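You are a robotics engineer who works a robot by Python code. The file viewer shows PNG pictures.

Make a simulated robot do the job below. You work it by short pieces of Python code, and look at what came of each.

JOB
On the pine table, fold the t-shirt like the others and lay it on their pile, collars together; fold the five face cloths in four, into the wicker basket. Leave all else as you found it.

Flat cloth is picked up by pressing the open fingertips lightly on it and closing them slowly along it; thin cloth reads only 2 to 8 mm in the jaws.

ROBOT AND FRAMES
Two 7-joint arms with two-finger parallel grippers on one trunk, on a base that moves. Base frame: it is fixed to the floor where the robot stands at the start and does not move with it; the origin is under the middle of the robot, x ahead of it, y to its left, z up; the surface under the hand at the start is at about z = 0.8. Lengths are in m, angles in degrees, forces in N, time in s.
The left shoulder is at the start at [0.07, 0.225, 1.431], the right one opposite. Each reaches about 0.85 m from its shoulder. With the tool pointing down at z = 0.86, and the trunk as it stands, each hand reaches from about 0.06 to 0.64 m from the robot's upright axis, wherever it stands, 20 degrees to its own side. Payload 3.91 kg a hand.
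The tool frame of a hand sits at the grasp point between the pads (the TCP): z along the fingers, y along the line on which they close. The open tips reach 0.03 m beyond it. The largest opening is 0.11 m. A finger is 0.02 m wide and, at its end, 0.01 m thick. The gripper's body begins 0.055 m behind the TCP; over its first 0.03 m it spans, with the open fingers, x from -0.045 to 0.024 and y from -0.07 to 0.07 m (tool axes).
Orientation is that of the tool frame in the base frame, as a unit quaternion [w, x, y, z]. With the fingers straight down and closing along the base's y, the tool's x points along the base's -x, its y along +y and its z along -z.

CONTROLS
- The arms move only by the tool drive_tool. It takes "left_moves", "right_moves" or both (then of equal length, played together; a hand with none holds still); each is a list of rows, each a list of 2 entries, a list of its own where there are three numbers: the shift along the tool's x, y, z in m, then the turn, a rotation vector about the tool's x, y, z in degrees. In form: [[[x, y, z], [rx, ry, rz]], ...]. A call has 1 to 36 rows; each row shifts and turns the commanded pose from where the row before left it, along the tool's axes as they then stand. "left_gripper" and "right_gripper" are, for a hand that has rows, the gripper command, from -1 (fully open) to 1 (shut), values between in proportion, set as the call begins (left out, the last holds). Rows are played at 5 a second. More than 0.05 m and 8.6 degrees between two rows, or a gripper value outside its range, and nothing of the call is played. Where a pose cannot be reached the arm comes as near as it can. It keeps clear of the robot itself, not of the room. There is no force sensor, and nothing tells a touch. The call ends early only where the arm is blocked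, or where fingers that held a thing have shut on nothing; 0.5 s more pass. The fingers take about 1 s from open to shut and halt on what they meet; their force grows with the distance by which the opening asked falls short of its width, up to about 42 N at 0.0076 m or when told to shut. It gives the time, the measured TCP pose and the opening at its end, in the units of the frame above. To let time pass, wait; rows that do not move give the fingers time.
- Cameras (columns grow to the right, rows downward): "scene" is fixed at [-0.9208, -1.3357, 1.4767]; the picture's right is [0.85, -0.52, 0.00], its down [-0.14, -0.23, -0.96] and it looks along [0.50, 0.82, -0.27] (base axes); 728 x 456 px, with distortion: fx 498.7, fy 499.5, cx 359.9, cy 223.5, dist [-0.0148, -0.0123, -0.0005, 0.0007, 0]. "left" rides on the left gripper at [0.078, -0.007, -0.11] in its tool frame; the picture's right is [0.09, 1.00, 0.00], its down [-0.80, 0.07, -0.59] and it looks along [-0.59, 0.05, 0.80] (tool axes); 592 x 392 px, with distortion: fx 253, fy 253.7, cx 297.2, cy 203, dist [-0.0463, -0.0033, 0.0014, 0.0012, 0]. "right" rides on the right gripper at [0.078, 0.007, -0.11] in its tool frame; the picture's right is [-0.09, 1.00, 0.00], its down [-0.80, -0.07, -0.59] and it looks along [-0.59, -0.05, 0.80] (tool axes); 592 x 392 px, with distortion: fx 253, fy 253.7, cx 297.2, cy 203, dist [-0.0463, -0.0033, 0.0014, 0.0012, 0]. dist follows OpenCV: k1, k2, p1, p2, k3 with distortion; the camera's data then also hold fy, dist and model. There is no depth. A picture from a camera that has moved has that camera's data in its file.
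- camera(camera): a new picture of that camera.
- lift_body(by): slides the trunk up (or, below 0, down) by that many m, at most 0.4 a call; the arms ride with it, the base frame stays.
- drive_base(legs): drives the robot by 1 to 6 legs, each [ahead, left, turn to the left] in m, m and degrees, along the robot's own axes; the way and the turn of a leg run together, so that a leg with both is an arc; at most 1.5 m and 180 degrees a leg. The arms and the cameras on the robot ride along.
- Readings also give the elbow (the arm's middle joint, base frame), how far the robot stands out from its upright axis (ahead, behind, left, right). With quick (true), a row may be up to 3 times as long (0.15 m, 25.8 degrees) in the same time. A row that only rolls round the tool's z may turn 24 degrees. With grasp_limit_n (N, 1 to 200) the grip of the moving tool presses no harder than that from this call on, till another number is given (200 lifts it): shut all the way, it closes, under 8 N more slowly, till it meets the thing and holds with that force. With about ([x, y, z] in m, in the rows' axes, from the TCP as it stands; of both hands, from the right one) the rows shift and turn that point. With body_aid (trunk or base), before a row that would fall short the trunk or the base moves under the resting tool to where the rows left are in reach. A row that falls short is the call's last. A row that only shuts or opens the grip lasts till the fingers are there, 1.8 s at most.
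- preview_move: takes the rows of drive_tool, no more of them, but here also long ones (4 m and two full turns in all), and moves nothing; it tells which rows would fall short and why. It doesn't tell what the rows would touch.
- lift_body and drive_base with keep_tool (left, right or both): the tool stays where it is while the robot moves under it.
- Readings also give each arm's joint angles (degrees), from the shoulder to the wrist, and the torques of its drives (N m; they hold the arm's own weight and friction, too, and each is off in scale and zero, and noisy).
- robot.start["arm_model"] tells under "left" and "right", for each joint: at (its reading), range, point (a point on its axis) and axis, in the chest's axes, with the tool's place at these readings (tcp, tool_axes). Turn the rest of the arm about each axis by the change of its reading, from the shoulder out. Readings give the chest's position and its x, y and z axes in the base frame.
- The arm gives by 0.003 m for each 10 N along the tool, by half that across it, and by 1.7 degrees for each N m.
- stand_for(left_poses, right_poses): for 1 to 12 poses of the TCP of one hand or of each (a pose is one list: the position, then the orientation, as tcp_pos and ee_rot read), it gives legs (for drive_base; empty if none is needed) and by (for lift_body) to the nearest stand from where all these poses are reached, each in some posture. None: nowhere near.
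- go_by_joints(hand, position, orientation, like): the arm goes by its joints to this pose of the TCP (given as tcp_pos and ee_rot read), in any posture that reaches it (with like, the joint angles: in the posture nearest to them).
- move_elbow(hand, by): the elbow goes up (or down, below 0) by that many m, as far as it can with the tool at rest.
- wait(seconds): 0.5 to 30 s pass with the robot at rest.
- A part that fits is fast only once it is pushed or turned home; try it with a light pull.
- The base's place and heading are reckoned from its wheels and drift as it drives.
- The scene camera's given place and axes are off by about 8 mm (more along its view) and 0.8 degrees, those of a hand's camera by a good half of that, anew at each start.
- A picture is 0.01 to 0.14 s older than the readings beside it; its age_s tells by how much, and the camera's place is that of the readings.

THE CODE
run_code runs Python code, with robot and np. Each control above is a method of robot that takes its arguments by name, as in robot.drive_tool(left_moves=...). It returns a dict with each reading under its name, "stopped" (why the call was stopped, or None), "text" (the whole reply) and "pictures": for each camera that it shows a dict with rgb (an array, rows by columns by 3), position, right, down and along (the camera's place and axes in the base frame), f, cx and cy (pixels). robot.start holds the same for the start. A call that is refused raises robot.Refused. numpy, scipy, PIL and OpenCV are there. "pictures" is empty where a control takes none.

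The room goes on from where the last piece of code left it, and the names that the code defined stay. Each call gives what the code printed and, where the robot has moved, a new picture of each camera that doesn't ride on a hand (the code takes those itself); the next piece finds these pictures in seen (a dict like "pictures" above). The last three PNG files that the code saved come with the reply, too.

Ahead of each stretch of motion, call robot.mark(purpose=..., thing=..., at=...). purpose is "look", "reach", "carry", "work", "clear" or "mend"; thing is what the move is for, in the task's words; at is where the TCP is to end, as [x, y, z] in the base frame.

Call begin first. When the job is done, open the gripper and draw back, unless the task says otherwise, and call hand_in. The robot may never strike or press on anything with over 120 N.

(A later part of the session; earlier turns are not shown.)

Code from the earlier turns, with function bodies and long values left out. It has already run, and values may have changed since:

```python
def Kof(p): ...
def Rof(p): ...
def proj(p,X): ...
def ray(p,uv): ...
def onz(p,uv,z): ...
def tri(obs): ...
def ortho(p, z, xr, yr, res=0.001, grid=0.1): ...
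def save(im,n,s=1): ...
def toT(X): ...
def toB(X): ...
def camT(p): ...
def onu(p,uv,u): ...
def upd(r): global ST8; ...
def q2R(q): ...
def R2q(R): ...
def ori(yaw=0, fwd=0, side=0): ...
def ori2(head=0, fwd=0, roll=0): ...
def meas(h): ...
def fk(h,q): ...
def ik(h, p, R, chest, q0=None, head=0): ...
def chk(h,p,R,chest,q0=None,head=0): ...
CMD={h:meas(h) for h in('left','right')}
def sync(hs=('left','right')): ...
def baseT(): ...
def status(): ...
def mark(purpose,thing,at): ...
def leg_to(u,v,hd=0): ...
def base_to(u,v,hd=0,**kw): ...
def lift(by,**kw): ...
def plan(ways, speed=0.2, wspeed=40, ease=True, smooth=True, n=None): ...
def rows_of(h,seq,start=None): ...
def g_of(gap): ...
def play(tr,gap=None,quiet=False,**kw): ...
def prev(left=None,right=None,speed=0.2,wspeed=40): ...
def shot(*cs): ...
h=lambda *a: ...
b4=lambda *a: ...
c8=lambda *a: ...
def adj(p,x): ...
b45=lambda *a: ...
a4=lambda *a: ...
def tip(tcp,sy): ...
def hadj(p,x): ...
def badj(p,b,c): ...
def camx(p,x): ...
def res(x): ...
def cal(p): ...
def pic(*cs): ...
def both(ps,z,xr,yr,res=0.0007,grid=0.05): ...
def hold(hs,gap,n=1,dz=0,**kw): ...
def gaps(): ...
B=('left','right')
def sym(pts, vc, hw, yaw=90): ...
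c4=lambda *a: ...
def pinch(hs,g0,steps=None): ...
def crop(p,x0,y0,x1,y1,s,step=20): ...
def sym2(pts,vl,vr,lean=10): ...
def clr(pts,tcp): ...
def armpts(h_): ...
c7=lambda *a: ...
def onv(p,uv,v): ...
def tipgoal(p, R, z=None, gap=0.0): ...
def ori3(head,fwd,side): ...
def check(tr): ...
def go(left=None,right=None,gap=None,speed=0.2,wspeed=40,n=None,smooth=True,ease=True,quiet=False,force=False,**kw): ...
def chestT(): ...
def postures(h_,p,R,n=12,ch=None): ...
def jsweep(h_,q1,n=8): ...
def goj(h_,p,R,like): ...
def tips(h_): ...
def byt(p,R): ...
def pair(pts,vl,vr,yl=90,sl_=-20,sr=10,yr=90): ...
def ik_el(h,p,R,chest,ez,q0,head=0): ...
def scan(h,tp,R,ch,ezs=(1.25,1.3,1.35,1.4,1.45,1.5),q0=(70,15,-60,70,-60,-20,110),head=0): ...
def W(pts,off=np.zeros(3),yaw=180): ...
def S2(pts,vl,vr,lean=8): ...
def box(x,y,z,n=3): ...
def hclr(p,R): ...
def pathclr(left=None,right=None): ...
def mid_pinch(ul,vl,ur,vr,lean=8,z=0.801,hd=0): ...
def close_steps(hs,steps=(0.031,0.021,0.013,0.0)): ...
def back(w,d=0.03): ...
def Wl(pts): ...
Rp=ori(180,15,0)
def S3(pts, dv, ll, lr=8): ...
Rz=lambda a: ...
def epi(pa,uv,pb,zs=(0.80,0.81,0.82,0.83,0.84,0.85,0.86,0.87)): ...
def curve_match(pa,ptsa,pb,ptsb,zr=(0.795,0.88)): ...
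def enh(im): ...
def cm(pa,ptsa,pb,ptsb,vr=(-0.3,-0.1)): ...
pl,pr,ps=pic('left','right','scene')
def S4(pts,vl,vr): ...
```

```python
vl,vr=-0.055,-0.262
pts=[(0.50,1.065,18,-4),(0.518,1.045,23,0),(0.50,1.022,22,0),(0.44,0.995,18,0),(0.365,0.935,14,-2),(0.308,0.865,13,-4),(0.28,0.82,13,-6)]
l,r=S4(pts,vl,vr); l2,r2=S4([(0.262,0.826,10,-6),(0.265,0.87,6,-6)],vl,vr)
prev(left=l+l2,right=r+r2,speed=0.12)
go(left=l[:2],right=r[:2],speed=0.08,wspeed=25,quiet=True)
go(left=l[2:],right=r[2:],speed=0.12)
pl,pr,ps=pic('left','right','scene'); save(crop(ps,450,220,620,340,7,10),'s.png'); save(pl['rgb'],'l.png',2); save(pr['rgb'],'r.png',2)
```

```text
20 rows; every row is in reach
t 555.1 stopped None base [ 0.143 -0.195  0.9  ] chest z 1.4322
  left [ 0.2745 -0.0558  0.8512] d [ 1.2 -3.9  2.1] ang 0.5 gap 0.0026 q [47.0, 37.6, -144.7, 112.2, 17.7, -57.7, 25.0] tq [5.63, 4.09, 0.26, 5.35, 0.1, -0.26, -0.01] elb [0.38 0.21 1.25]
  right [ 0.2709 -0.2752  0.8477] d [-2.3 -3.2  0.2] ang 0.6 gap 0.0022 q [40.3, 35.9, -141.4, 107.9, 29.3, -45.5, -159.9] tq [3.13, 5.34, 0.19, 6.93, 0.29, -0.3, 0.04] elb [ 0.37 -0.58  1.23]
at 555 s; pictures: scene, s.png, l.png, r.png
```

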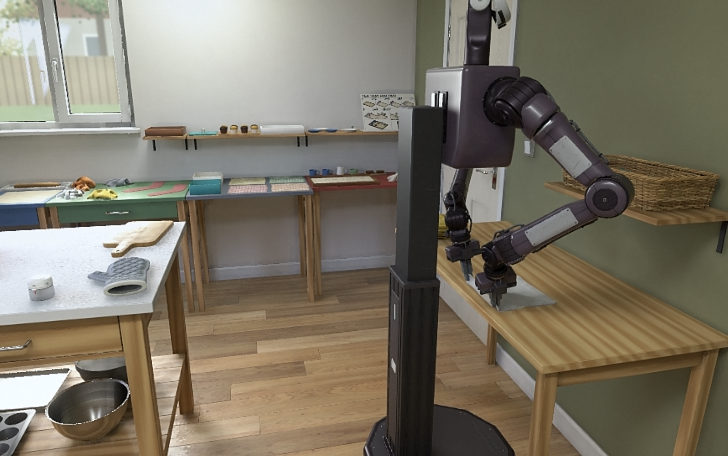

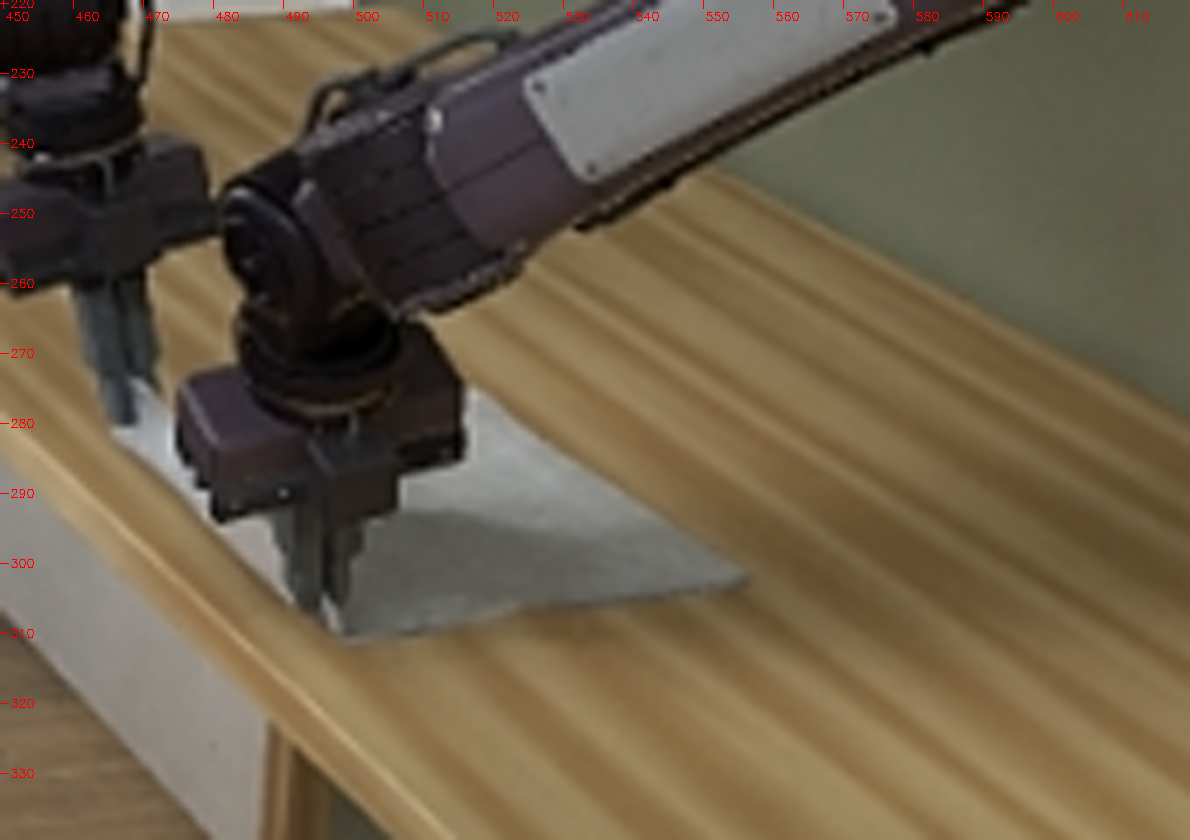

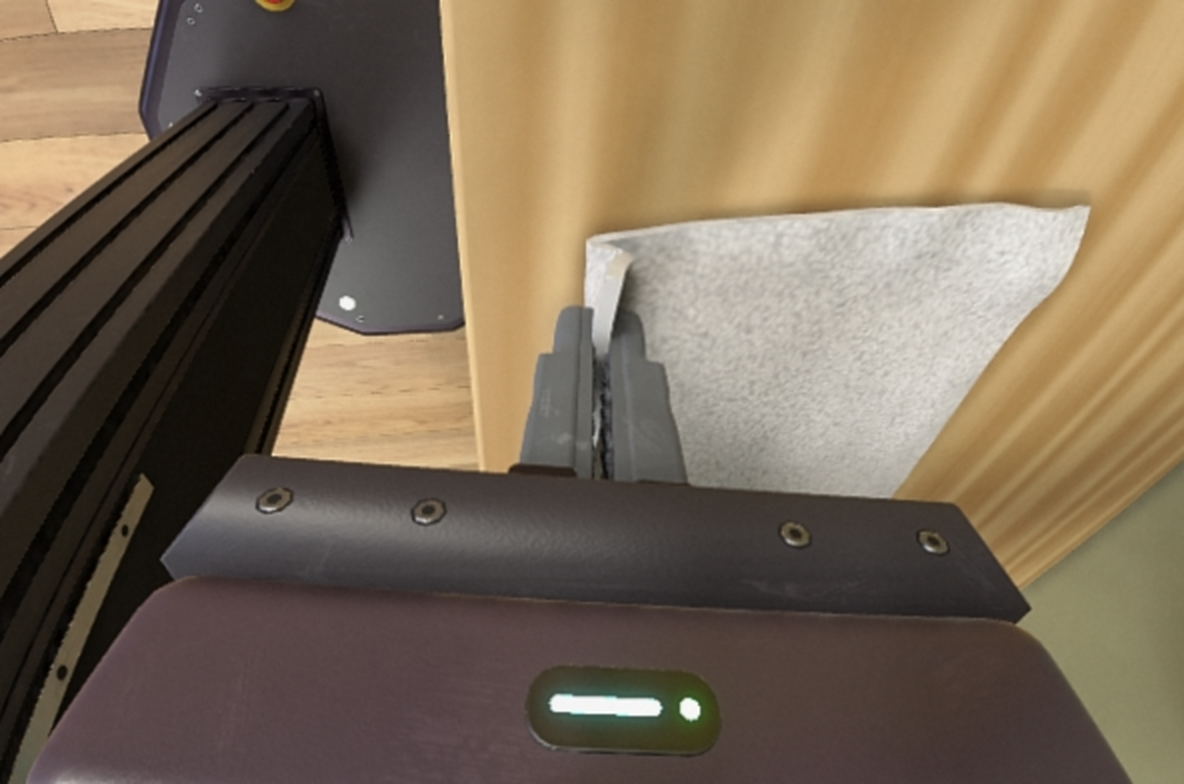

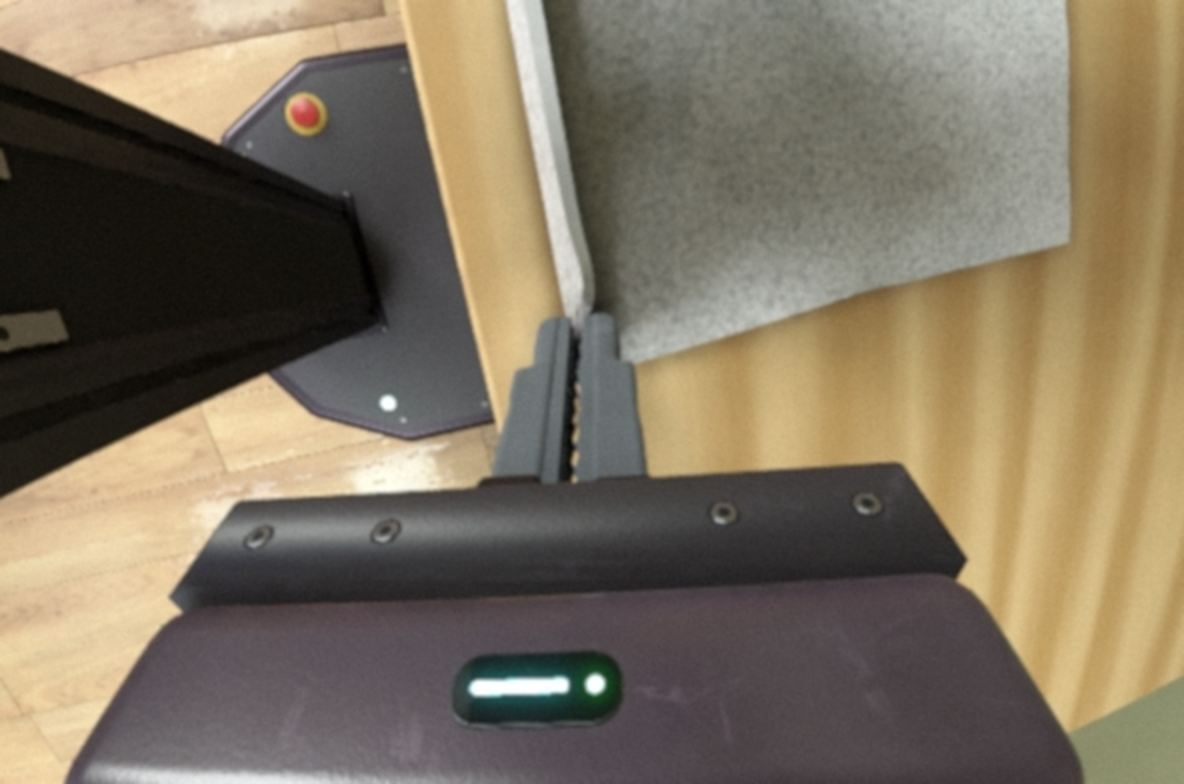

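```python
mark('clear','white face cloth',(0.26,-0.16,0.88))
l2,r2=S4([(0.25,0.826,8,-6),(0.252,0.87,4,-6)],vl,vr)
prev(left=l2,right=r2)
hold(B,0.028)
go(left=l2,right=r2,speed=0.08,quiet=True)
pl,pr,ps=pic('left','right','scene'); save(np.concatenate([pl['rgb'],pr['rgb']],1),'h.png',1.3)
l3=[byt((0.31,-0.06,0.885),ori(-90,2,-7)),byt((0.375,-0.068,0.875),ori(-90,0,-8))]
r3=[byt((0.31,-0.26,0.885),ori(180,2,14)),byt((0.375,-0.25,0.875),ori(90,0,8))]
prev(left=l3,right=r3)
```

```text
2 rows; every row is in reach
23 rows; every row is in reach
at 558 s; pictures: scene, h.png
```

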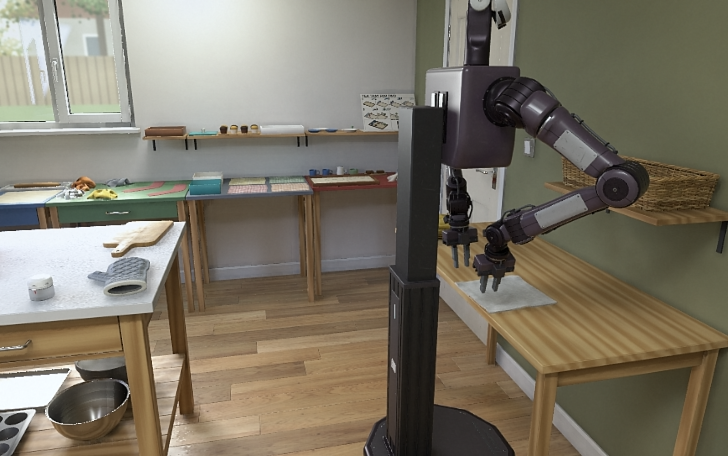

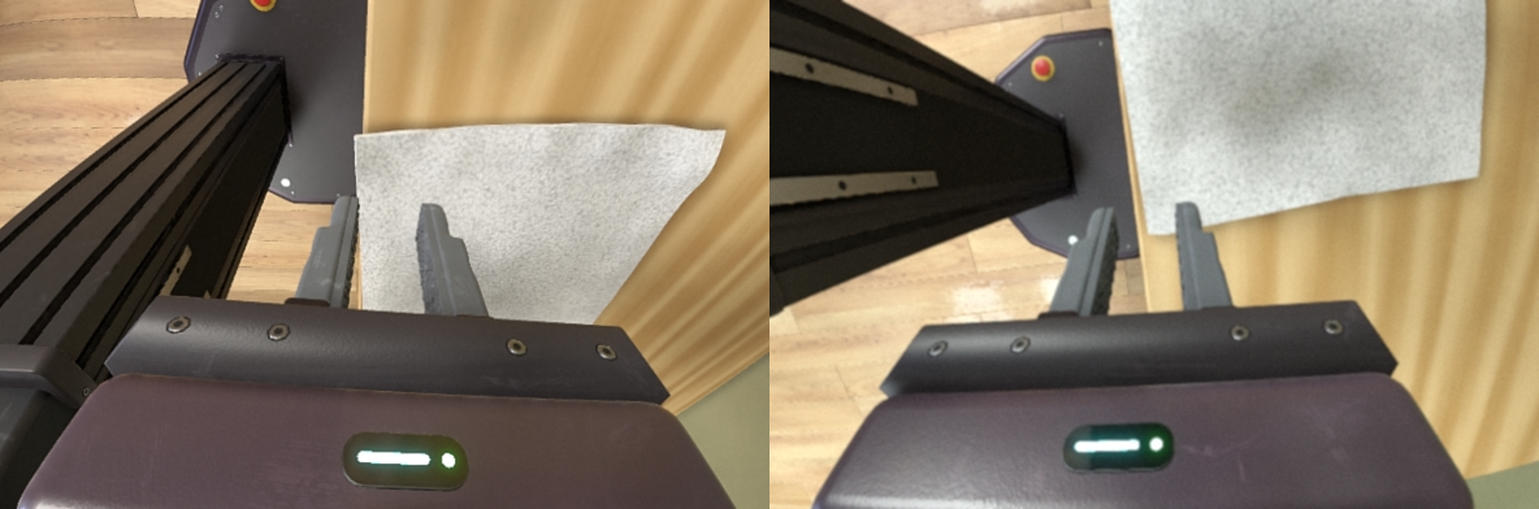

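```python
mark('reach','white face cloth',(0.375,-0.16,0.83))
l3[-1]=byt((0.373,-0.068,0.86),ori(-90,0,-8)); r3[-1]=byt((0.378,-0.25,0.86),ori(90,0,8))
go(left=l3,right=r3,gap=0.042,wspeed=42)
pl,pr,ps=pic('left','right','scene')
a=ortho(pl,0.802,(0.20,0.54),(-0.34,0.03),0.0005,0.05); b=ortho(pr,0.802,(0.20,0.54),(-0.34,0.03),0.0005,0.05)
save(np.concatenate([a,b],1),'o.png')
```

```text
t 563.7 stopped None base [ 0.143 -0.195  0.9  ] chest z 1.4312
  left [ 0.3727 -0.0642  0.8894] d [-0.3 -0.4 -0.3] ang 0.4 gap 0.0418 q [41.5, 49.3, -101.1, 112.7, -42.6, -40.4, 43.1] tq [8.55, 3.4, 4.87, 6.2, 0.24, 0.06, 0.03] elb [0.35 0.25 1.27]
  right [ 0.3782 -0.2553  0.8899] d [ 0.2 -1.1  0.2] ang 0.3 gap 0.0422 q [4.3, 34.5, -56.8, 107.1, -55.9, -58.6, 26.5] tq [3.89, 2.06, 3.61, 8.66, 0.14, 0.27, 0.02] elb [ 0.25 -0.58  1.18]
at 564 s; pictures: scene, o.png
```

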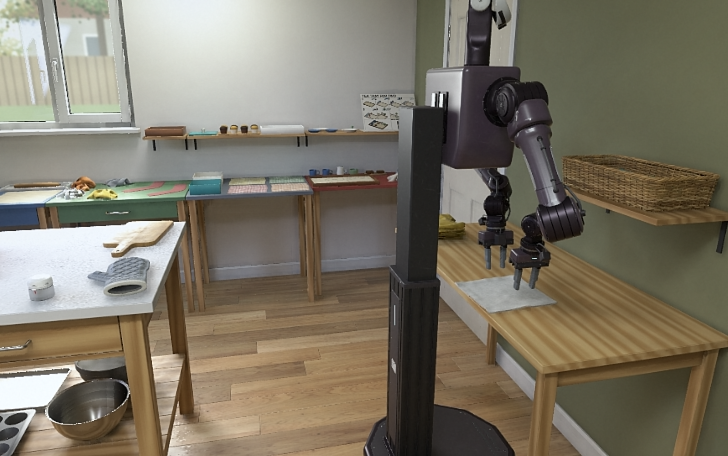

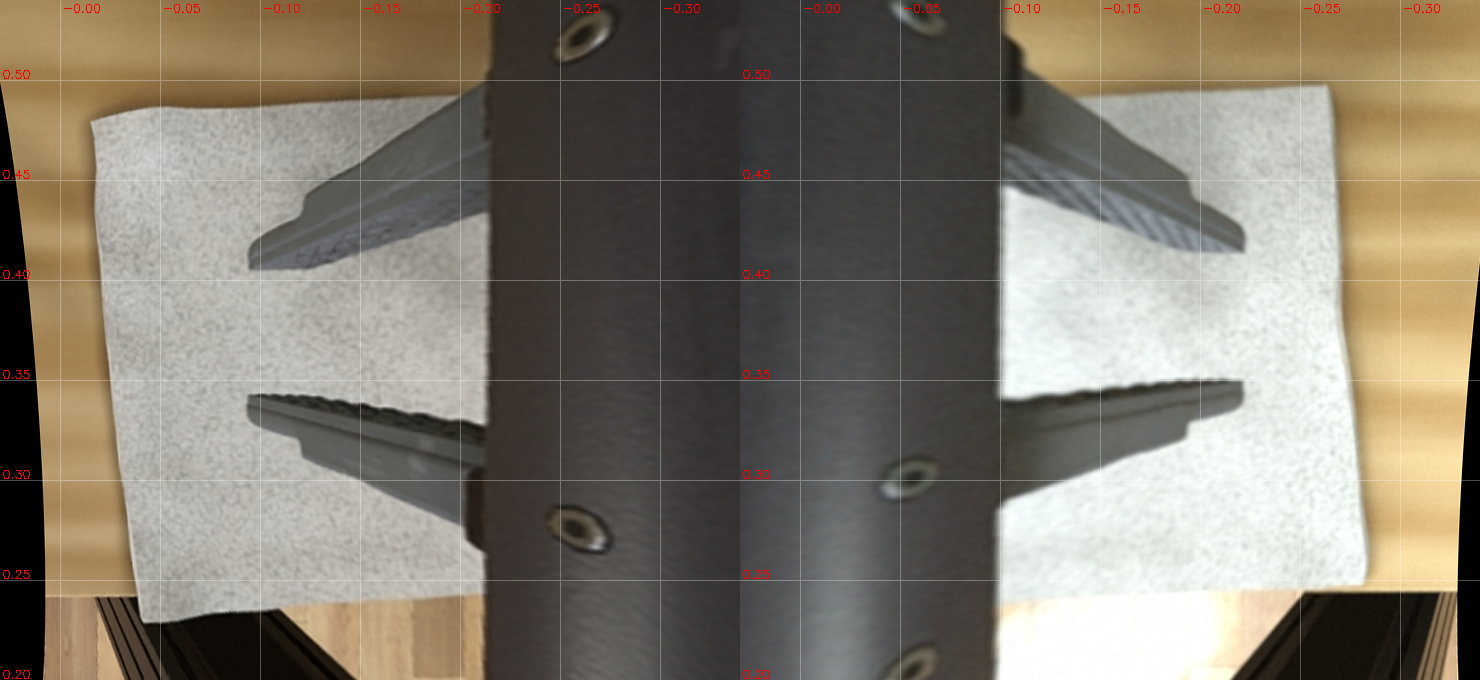

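```python
mid_pinch(0.360,-0.06,0.3705,-0.238,hd=4)
mark('work','white face cloth',(0.38,-0.2,0.85))
close_steps(B)
pl,pr=pic('left','right'); save(np.concatenate([pl['rgb'],pr['rgb']],1),'h.png',1.3)
l1,r1=S3([(0.37,-0.15,0.88,3),(0.42,-0.17,0.94,9),(0.485,-0.20,0.935,16)],0.089,8)
l1[0]=byt((0.366,-0.061,0.88),Rz(3)@ori(-90,3,-8)); r1[0]=byt((0.374,-0.239,0.88),Rz(3)@ori(90,3,8))
l2,r2=S3([(0.478,-0.2,0.913,17),(0.45,-0.2,0.903,19),(0.415,-0.2,0.882,23),(0.39,-0.2,0.85,27),(0.378,-0.2,0.819,30)],0.089,8)
prev(left=l1+l2+[back(l2[-1],0.04)],right=r1+r2+[back(r2[-1],0.04)])
```

```text
t 564.9 stopped None base [ 0.143 -0.195  0.9  ] chest z 1.4316
  left [ 0.3603 -0.057   0.8341] d [ 0.6 -1.2  2. ] ang 0.3 gap 0.0418 q [35.9, 46.8, -103.8, 103.3, -30.1, -38.8, 36.9] tq [5.04, 3.95, 1.98, 4.48, -0.18, 0.26, 0.03] elb [0.33 0.24 1.25]
  right [ 0.3715 -0.2432  0.8341] d [ 0.7 -1.1  2. ] ang 0.6 gap 0.0422 q [7.4, 32.3, -66.4, 96.4, -40.0, -53.7, 12.8] tq [3.44, 1.19, 2.24, 5.57, 0.06, 0.16, -0.07] elb [ 0.26 -0.56  1.17]
t 568.9 stopped None base [ 0.143 -0.195  0.9  ] chest z 1.4313
  left [ 0.3587 -0.0569  0.8342] d [-1.  -1.1  2.1] ang 0.3 gap 0.004 q [35.7, 46.9, -103.8, 103.5, -29.9, -38.9, 36.7] tq [6.22, 3.98, 3.03, 4.01, 0.11, 0.07, 0.01] elb [0.33 0.24 1.25]
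  right [ 0.3714 -0.2424  0.8341] d [ 0.6 -0.2  2. ] ang 0.3 gap 0.004 q [7.5, 32.1, -66.5, 96.4, -39.9, -54.1, 12.7] tq [3.31, 2.89, 2.69, 5.64, 0.11, -0.1, 0.08] elb [ 0.26 -0.56  1.17]
12 rows; every row is in reach
at 569 s; pictures: scene, h.png
```

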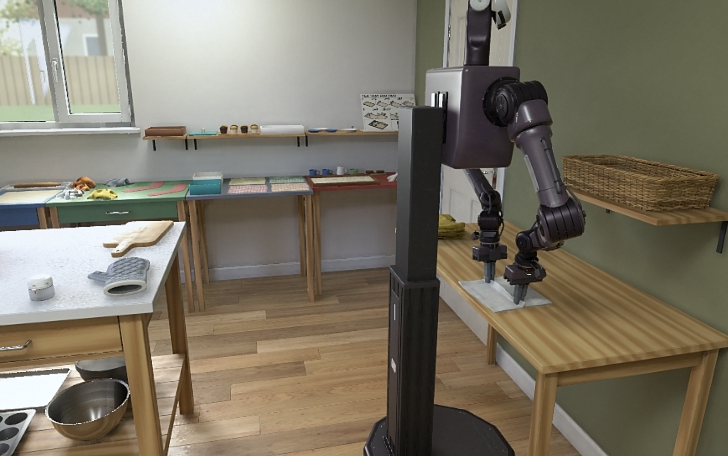

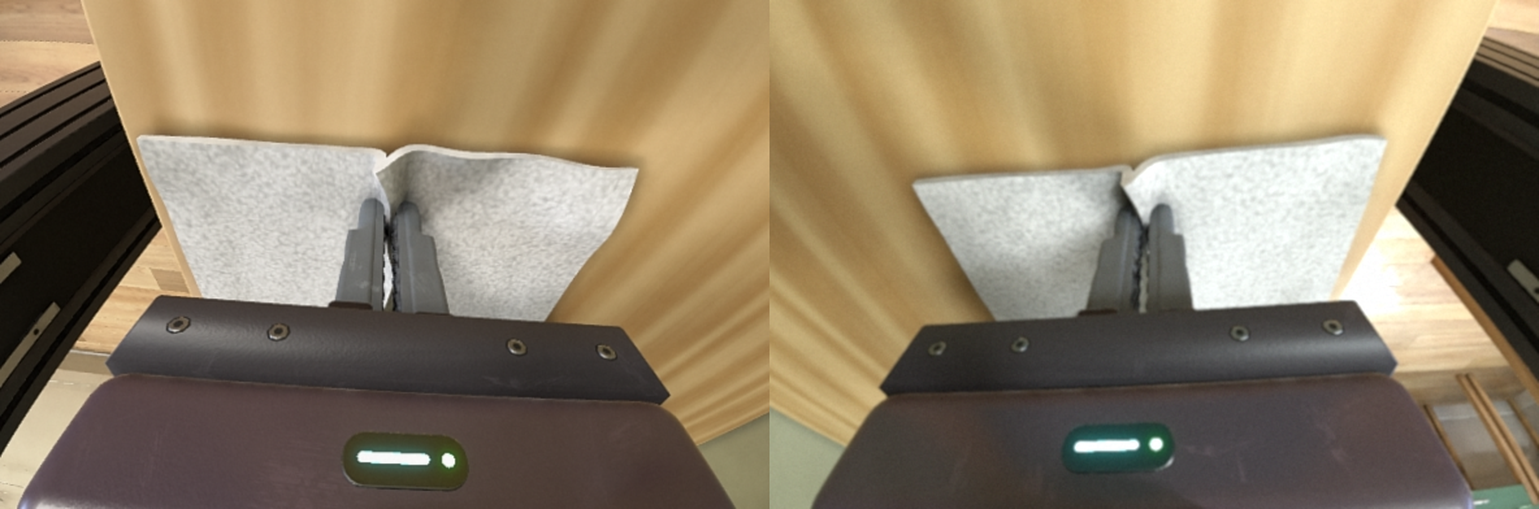

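```python
go(left=l1,right=r1,speed=0.12)
pl,pr,ps=pic('left','right','scene'); save(np.concatenate([pl['rgb'],pr['rgb']],1),'h.png',1.3); save(crop(ps,490,220,620,330,8),'s.png')
prev(left=l2+[back(l2[-1],0.04)],right=r2+[back(r2[-1],0.04)],speed=0.1)
```

```text
t 571.7 stopped None base [ 0.143 -0.195  0.9  ] chest z 1.4318
  left [ 0.4752 -0.1083  0.9636] d [-1.5 -1.3  0. ] ang 0.4 gap 0.004 q [48.5, 44.1, -93.7, 116.8, -49.6, -50.7, 50.9] tq [10.73, 2.28, 6.75, 5.35, 0.65, -0.11, -0.06] elb [0.38 0.23 1.28]
  right [ 0.4766 -0.2953  0.9639] d [-0.1 -2.3  0.3] ang 0.2 gap 0.004 q [7.2, 42.9, -48.8, 118.0, -51.7, -60.6, 22.6] tq [5.16, 3.41, 5.36, 7.79, 0.47, -0.05, 0.12] elb [ 0.26 -0.61  1.2 ]
12 rows; every row is in reach
at 574 s; pictures: scene, h.png, s.png
```

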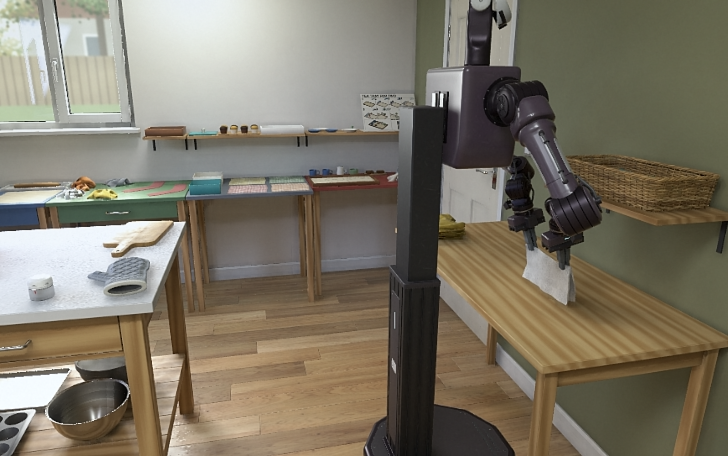

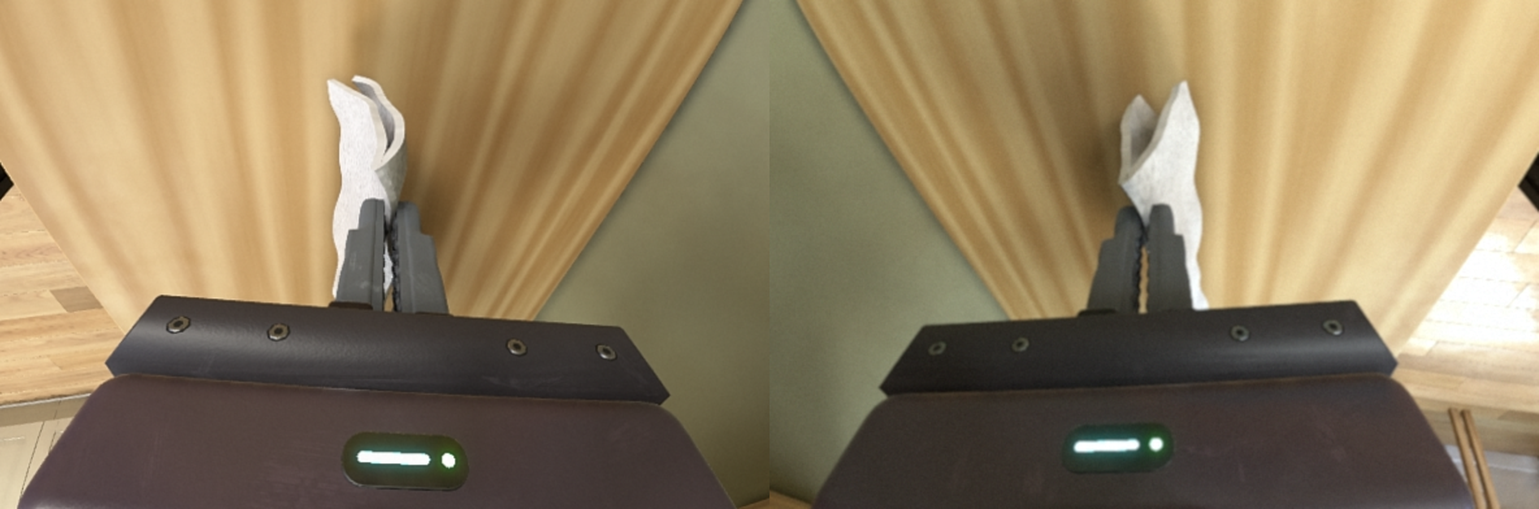

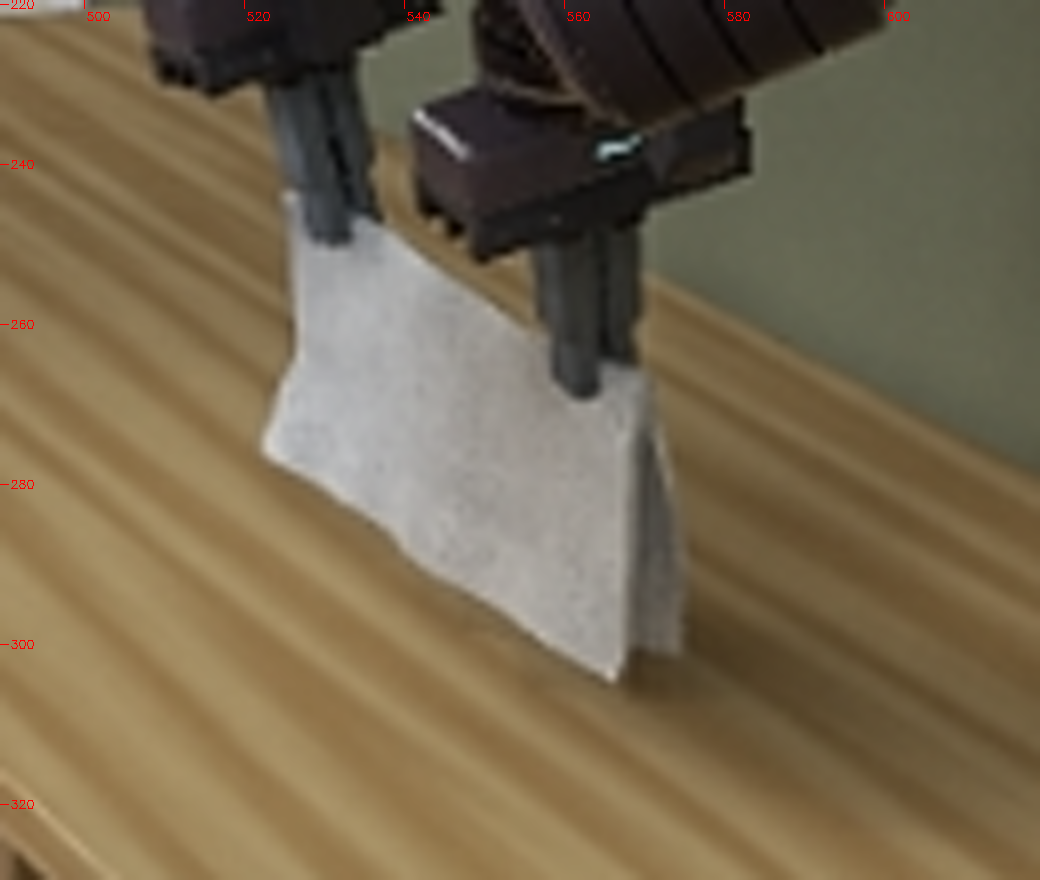

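```python
l2,r2=S3([(0.476,-0.2,0.917,17),(0.44,-0.2,0.909,19),(0.408,-0.2,0.887,23),(0.385,-0.2,0.852,27),(0.372,-0.2,0.819,29)],0.089,8)
go(left=l2,right=r2,speed=0.09)
pl,pr,ps=pic('left','right','scene'); save(np.concatenate([crop(pl,250,50,460,250,4,20),crop(pr,130,50,340,250,4,20)],1),'h.png')
```

```text
t 576.4 stopped None base [ 0.143 -0.195  0.9  ] chest z 1.4323
  left [ 0.3565 -0.108   0.8448] d [-0.9 -0.6 -0.2] ang 0.2 gap 0.0037 q [41.3, 28.9, -139.7, 101.5, 40.6, -61.3, 8.1] tq [6.63, 1.0, 3.15, 6.11, 0.83, 0.01, 0.05] elb [0.38 0.17 1.22]
  right [ 0.3567 -0.2942  0.8446] d [-0.7 -1.5 -0.4] ang 0.2 gap 0.004 q [12.3, 41.3, -105.6, 101.8, 45.3, -48.5, -22.8] tq [1.49, 2.68, 2.13, 7.39, 0.7, 0.45, 0.1] elb [ 0.27 -0.6   1.2 ]
at 576 s; pictures: scene, h.png
```

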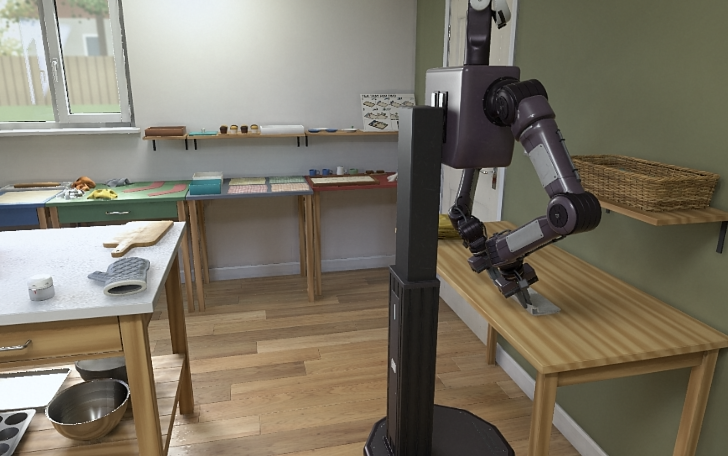

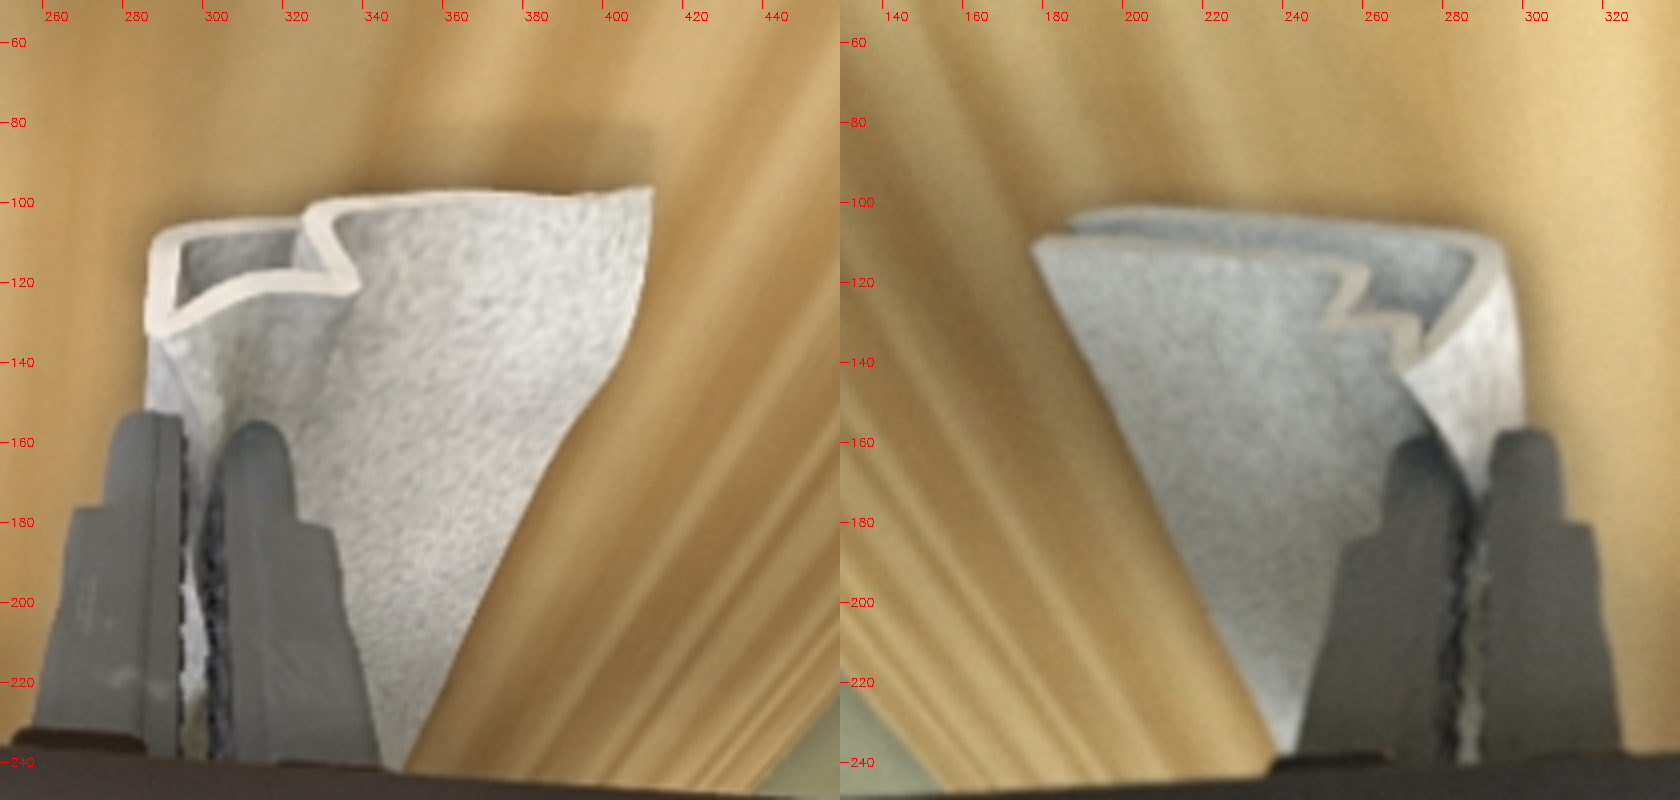

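```python
mark('clear','white face cloth',(0.35,-0.2,0.88))
hold(B,0.026)
go(left=[back(CMD['left'],0.04)],right=[back(CMD['right'],0.04)],speed=0.1,quiet=True)
l1=[byt((0.375,-0.05,0.885),ori(-90,22,-14)),byt((0.41,0.0,0.89),ori(-90,12,-22))]
r1=[byt((0.385,-0.26,0.90),ori(125,20,6)),byt((0.42,-0.2,0.875),ori(180,15,0))]
mark('reach','white face cloth',(0.415,-0.2,0.835))
go(left=l1,right=r1,gap={'right':0.06},speed=0.2)
pl,pr,ps=pic('left','right','scene')
save(ortho(pr,0.805,(0.30,0.56),(-0.39,-0.02),0.0005,0.05),'o.png',1.5); save(crop(ps,470,250,600,330,10),'s.png'); save(crop(pl,180,80,420,240,6,20),'l.png')
```

```text
t 581.9 stopped None base [ 0.143 -0.195  0.9  ] chest z 1.4327
  left [0.4033 0.0098 0.9173] d [-0.4 -1.2  0.1] ang 0.1 gap 0.0257 q [47.6, 72.3, -114.0, 118.2, -8.8, -21.1, 18.3] tq [6.03, 5.27, 4.38, 5.41, 0.76, 0.24, 0.02] elb [0.28 0.31 1.35]
  right [ 0.4116 -0.2011  0.9044] d [-0.6 -1.1  0.4] ang 0.3 gap 0.0601 q [15.5, 27.6, -76.7, 105.0, -29.0, -76.2, -72.7] tq [4.45, -1.49, 3.77, 8.92, 0.36, -0.01, 0.07] elb [ 0.3  -0.54  1.17]
at 582 s; pictures: scene, o.png, s.png, l.png
```

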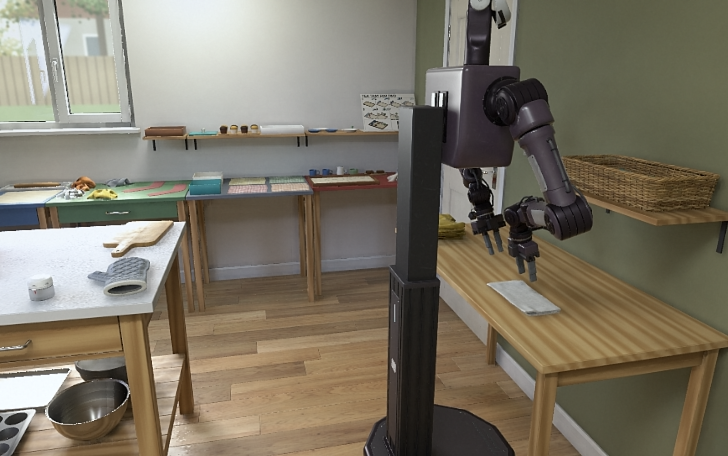

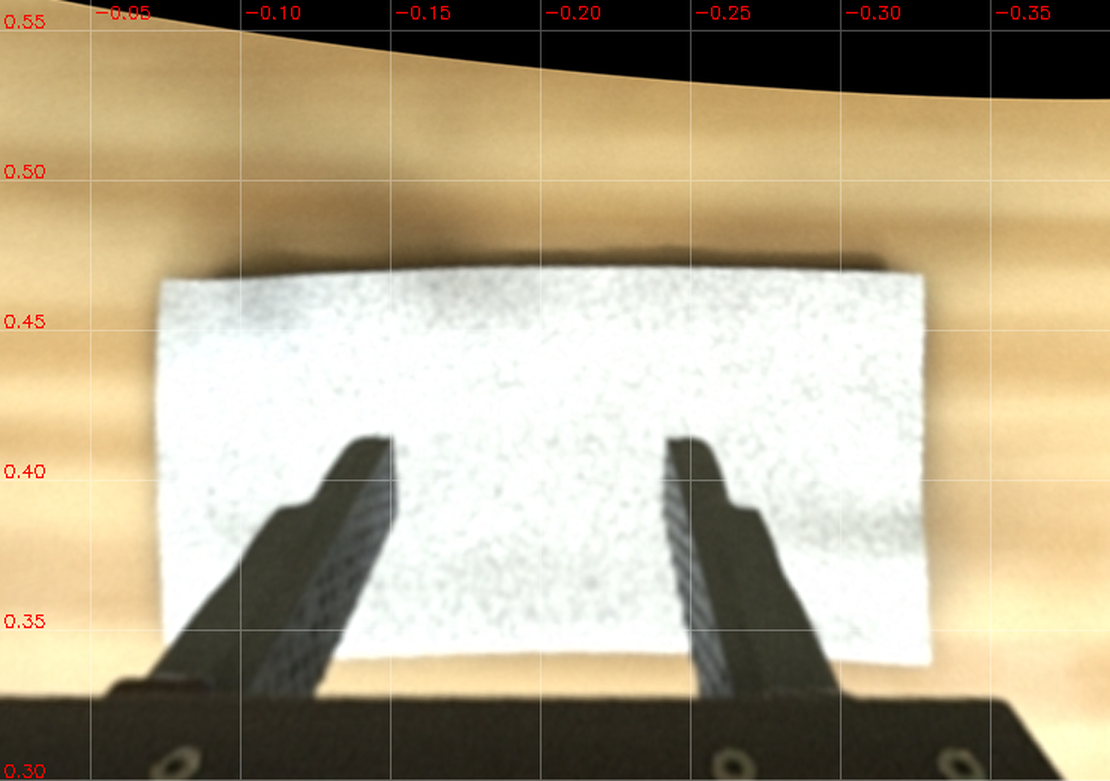

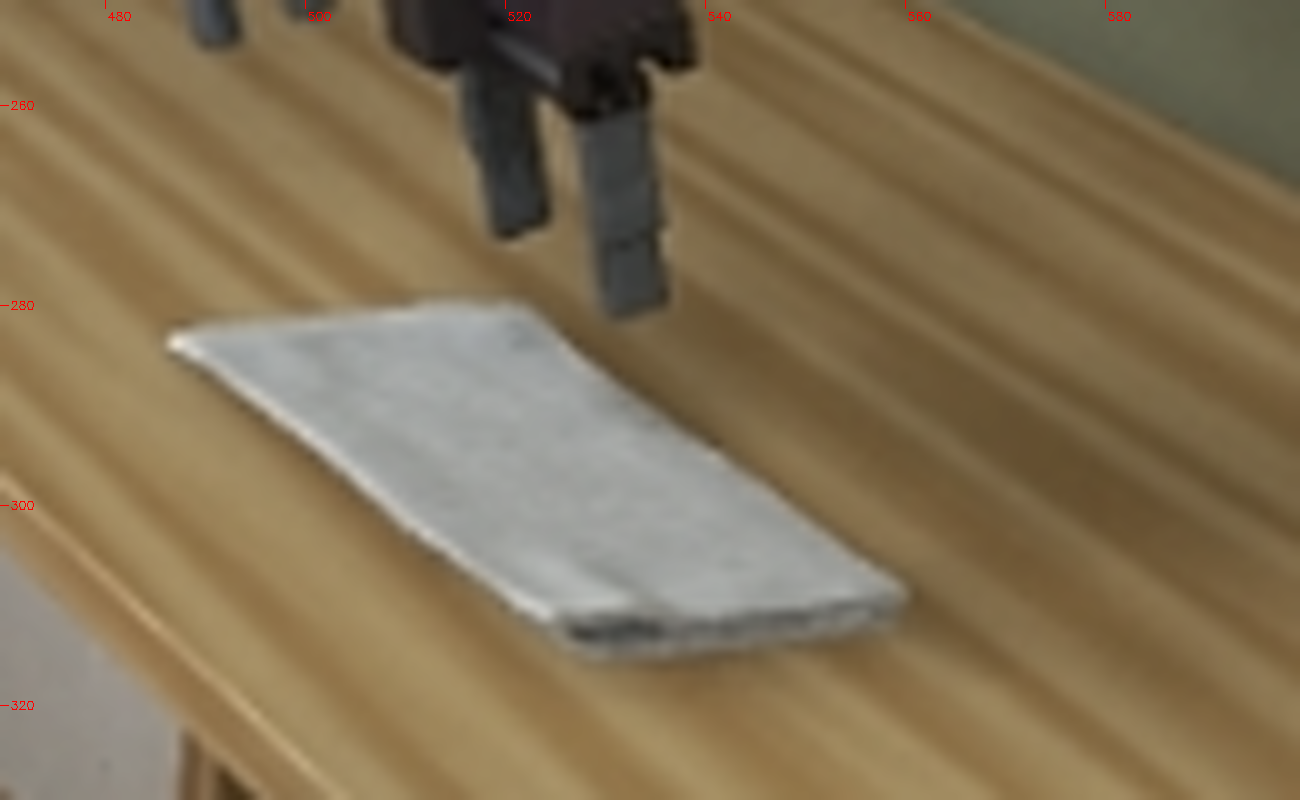

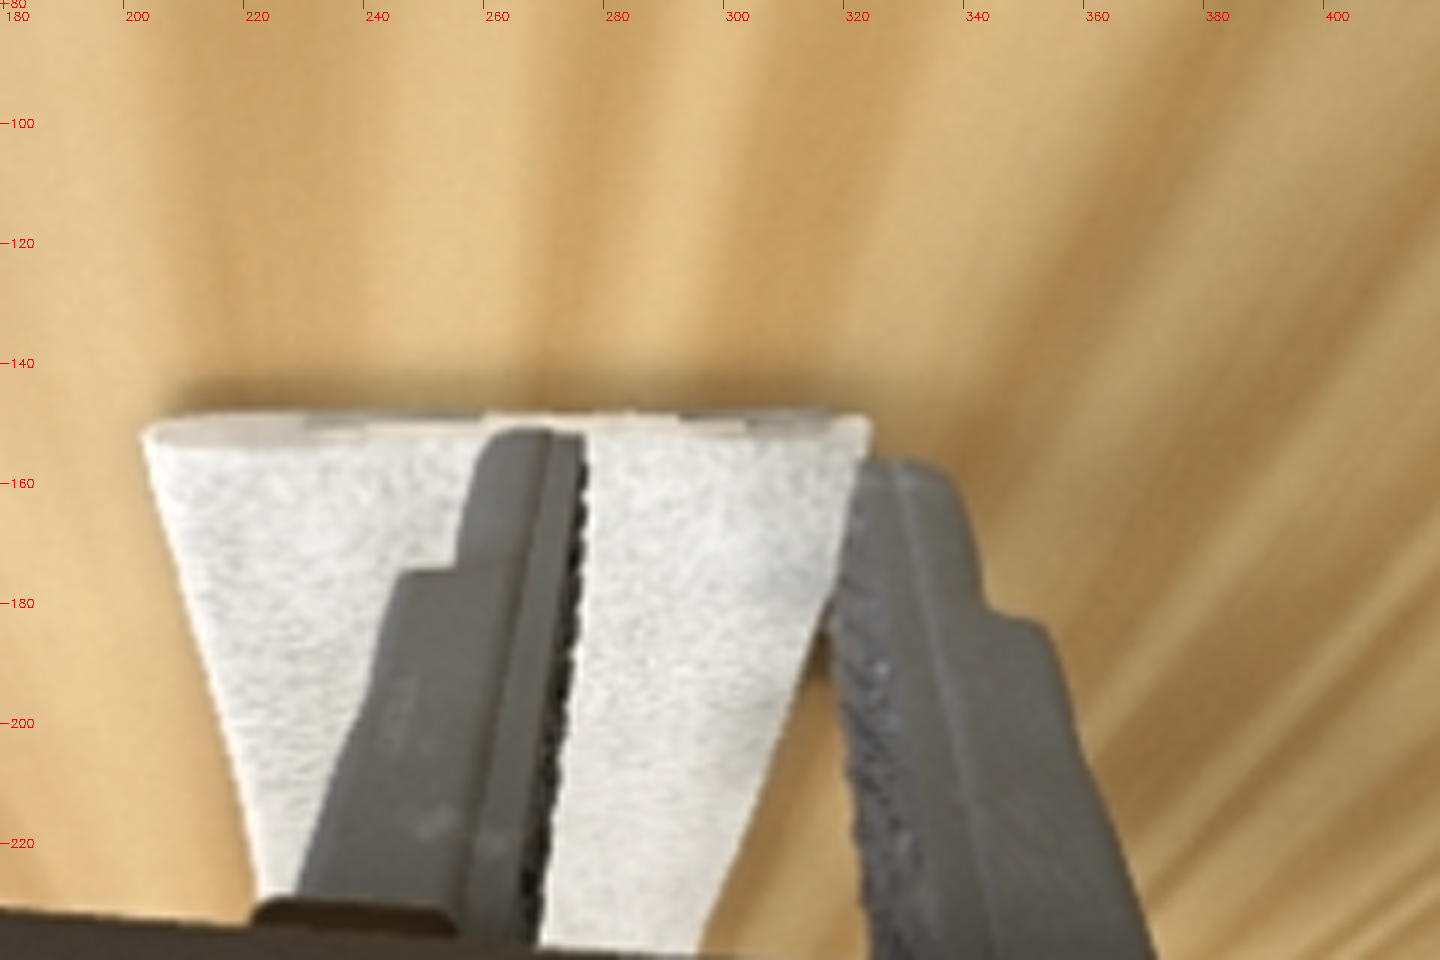

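```python
pg=tipgoal((0.4115,-0.1995),Rp,0.802,0.06)
go(right=[(pg,Rp)],speed=0.1)
mark('work','white face cloth',pg)
close_steps(['right'],(0.049,0.038,0.028,0.018,0.0))
pr,ps=pic('right','scene'); save(ortho(pr,0.806,(0.30,0.56),(-0.39,-0.02),0.0005,0.05),'o.png',1.2); save(crop(ps,470,255,580,330,10),'s.png')
ra=W([((0.412,-0.20,0.885),15,3),((0.44,-0.19,0.98),15,15),((0.47,-0.17,1.15),15,16),((0.505,-0.14,1.375),20,19)])
prev(right=ra,speed=0.17); pathclr(right=ra)
```

```text
t 583.2 stopped None base [ 0.143 -0.195  0.9  ] chest z 1.433
  left [0.4031 0.0096 0.9172] d [-0.7 -1.3 -0. ] ang 0.1 gap 0.0257 q [47.6, 72.2, -114.0, 118.0, -8.8, -21.1, 18.3] tq [6.51, 5.24, 4.76, 4.92, 0.6, 0.37, 0.05] elb [0.28 0.31 1.35]
  right [ 0.4046 -0.2     0.8369] d [ 0.9 -0.5  3.3] ang 0.2 gap 0.0598 q [22.7, 24.3, -91.3, 92.2, -17.9, -66.7, -71.4] tq [2.69, -2.44, 2.28, 5.71, -0.21, 0.5, 0.03] elb [ 0.33 -0.52  1.17]
t 587.2 stopped None base [ 0.143 -0.195  0.9  ] chest z 1.4328
  left [0.4036 0.0097 0.917 ] d [-0.2 -1.3 -0.2] ang 0.1 gap 0.0257 q [47.6, 72.1, -113.9, 117.9, -9.0, -21.0, 18.5] tq [6.59, 5.78, 4.44, 5.17, 0.66, 0.32, 0.02] elb [0.28 0.31 1.35]
  right [ 0.4033 -0.1981  0.8386] d [-0.4  1.4  5. ] ang 0.6 gap 0.0106 q [22.9, 24.2, -91.7, 92.5, -17.6, -67.1, -71.3] tq [2.98, 0.4, 2.47, 3.25, -0.12, 0.23, 0.01] elb [ 0.33 -0.52  1.17]
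18 rows; every row is in reach
right hand clr 0.074 at 8/16 arm clr 0.194 at 4 end q [  16.  -13.  -42.  140.    0. -113. -132.]
at 587 s; pictures: scene, o.png, s.png
```

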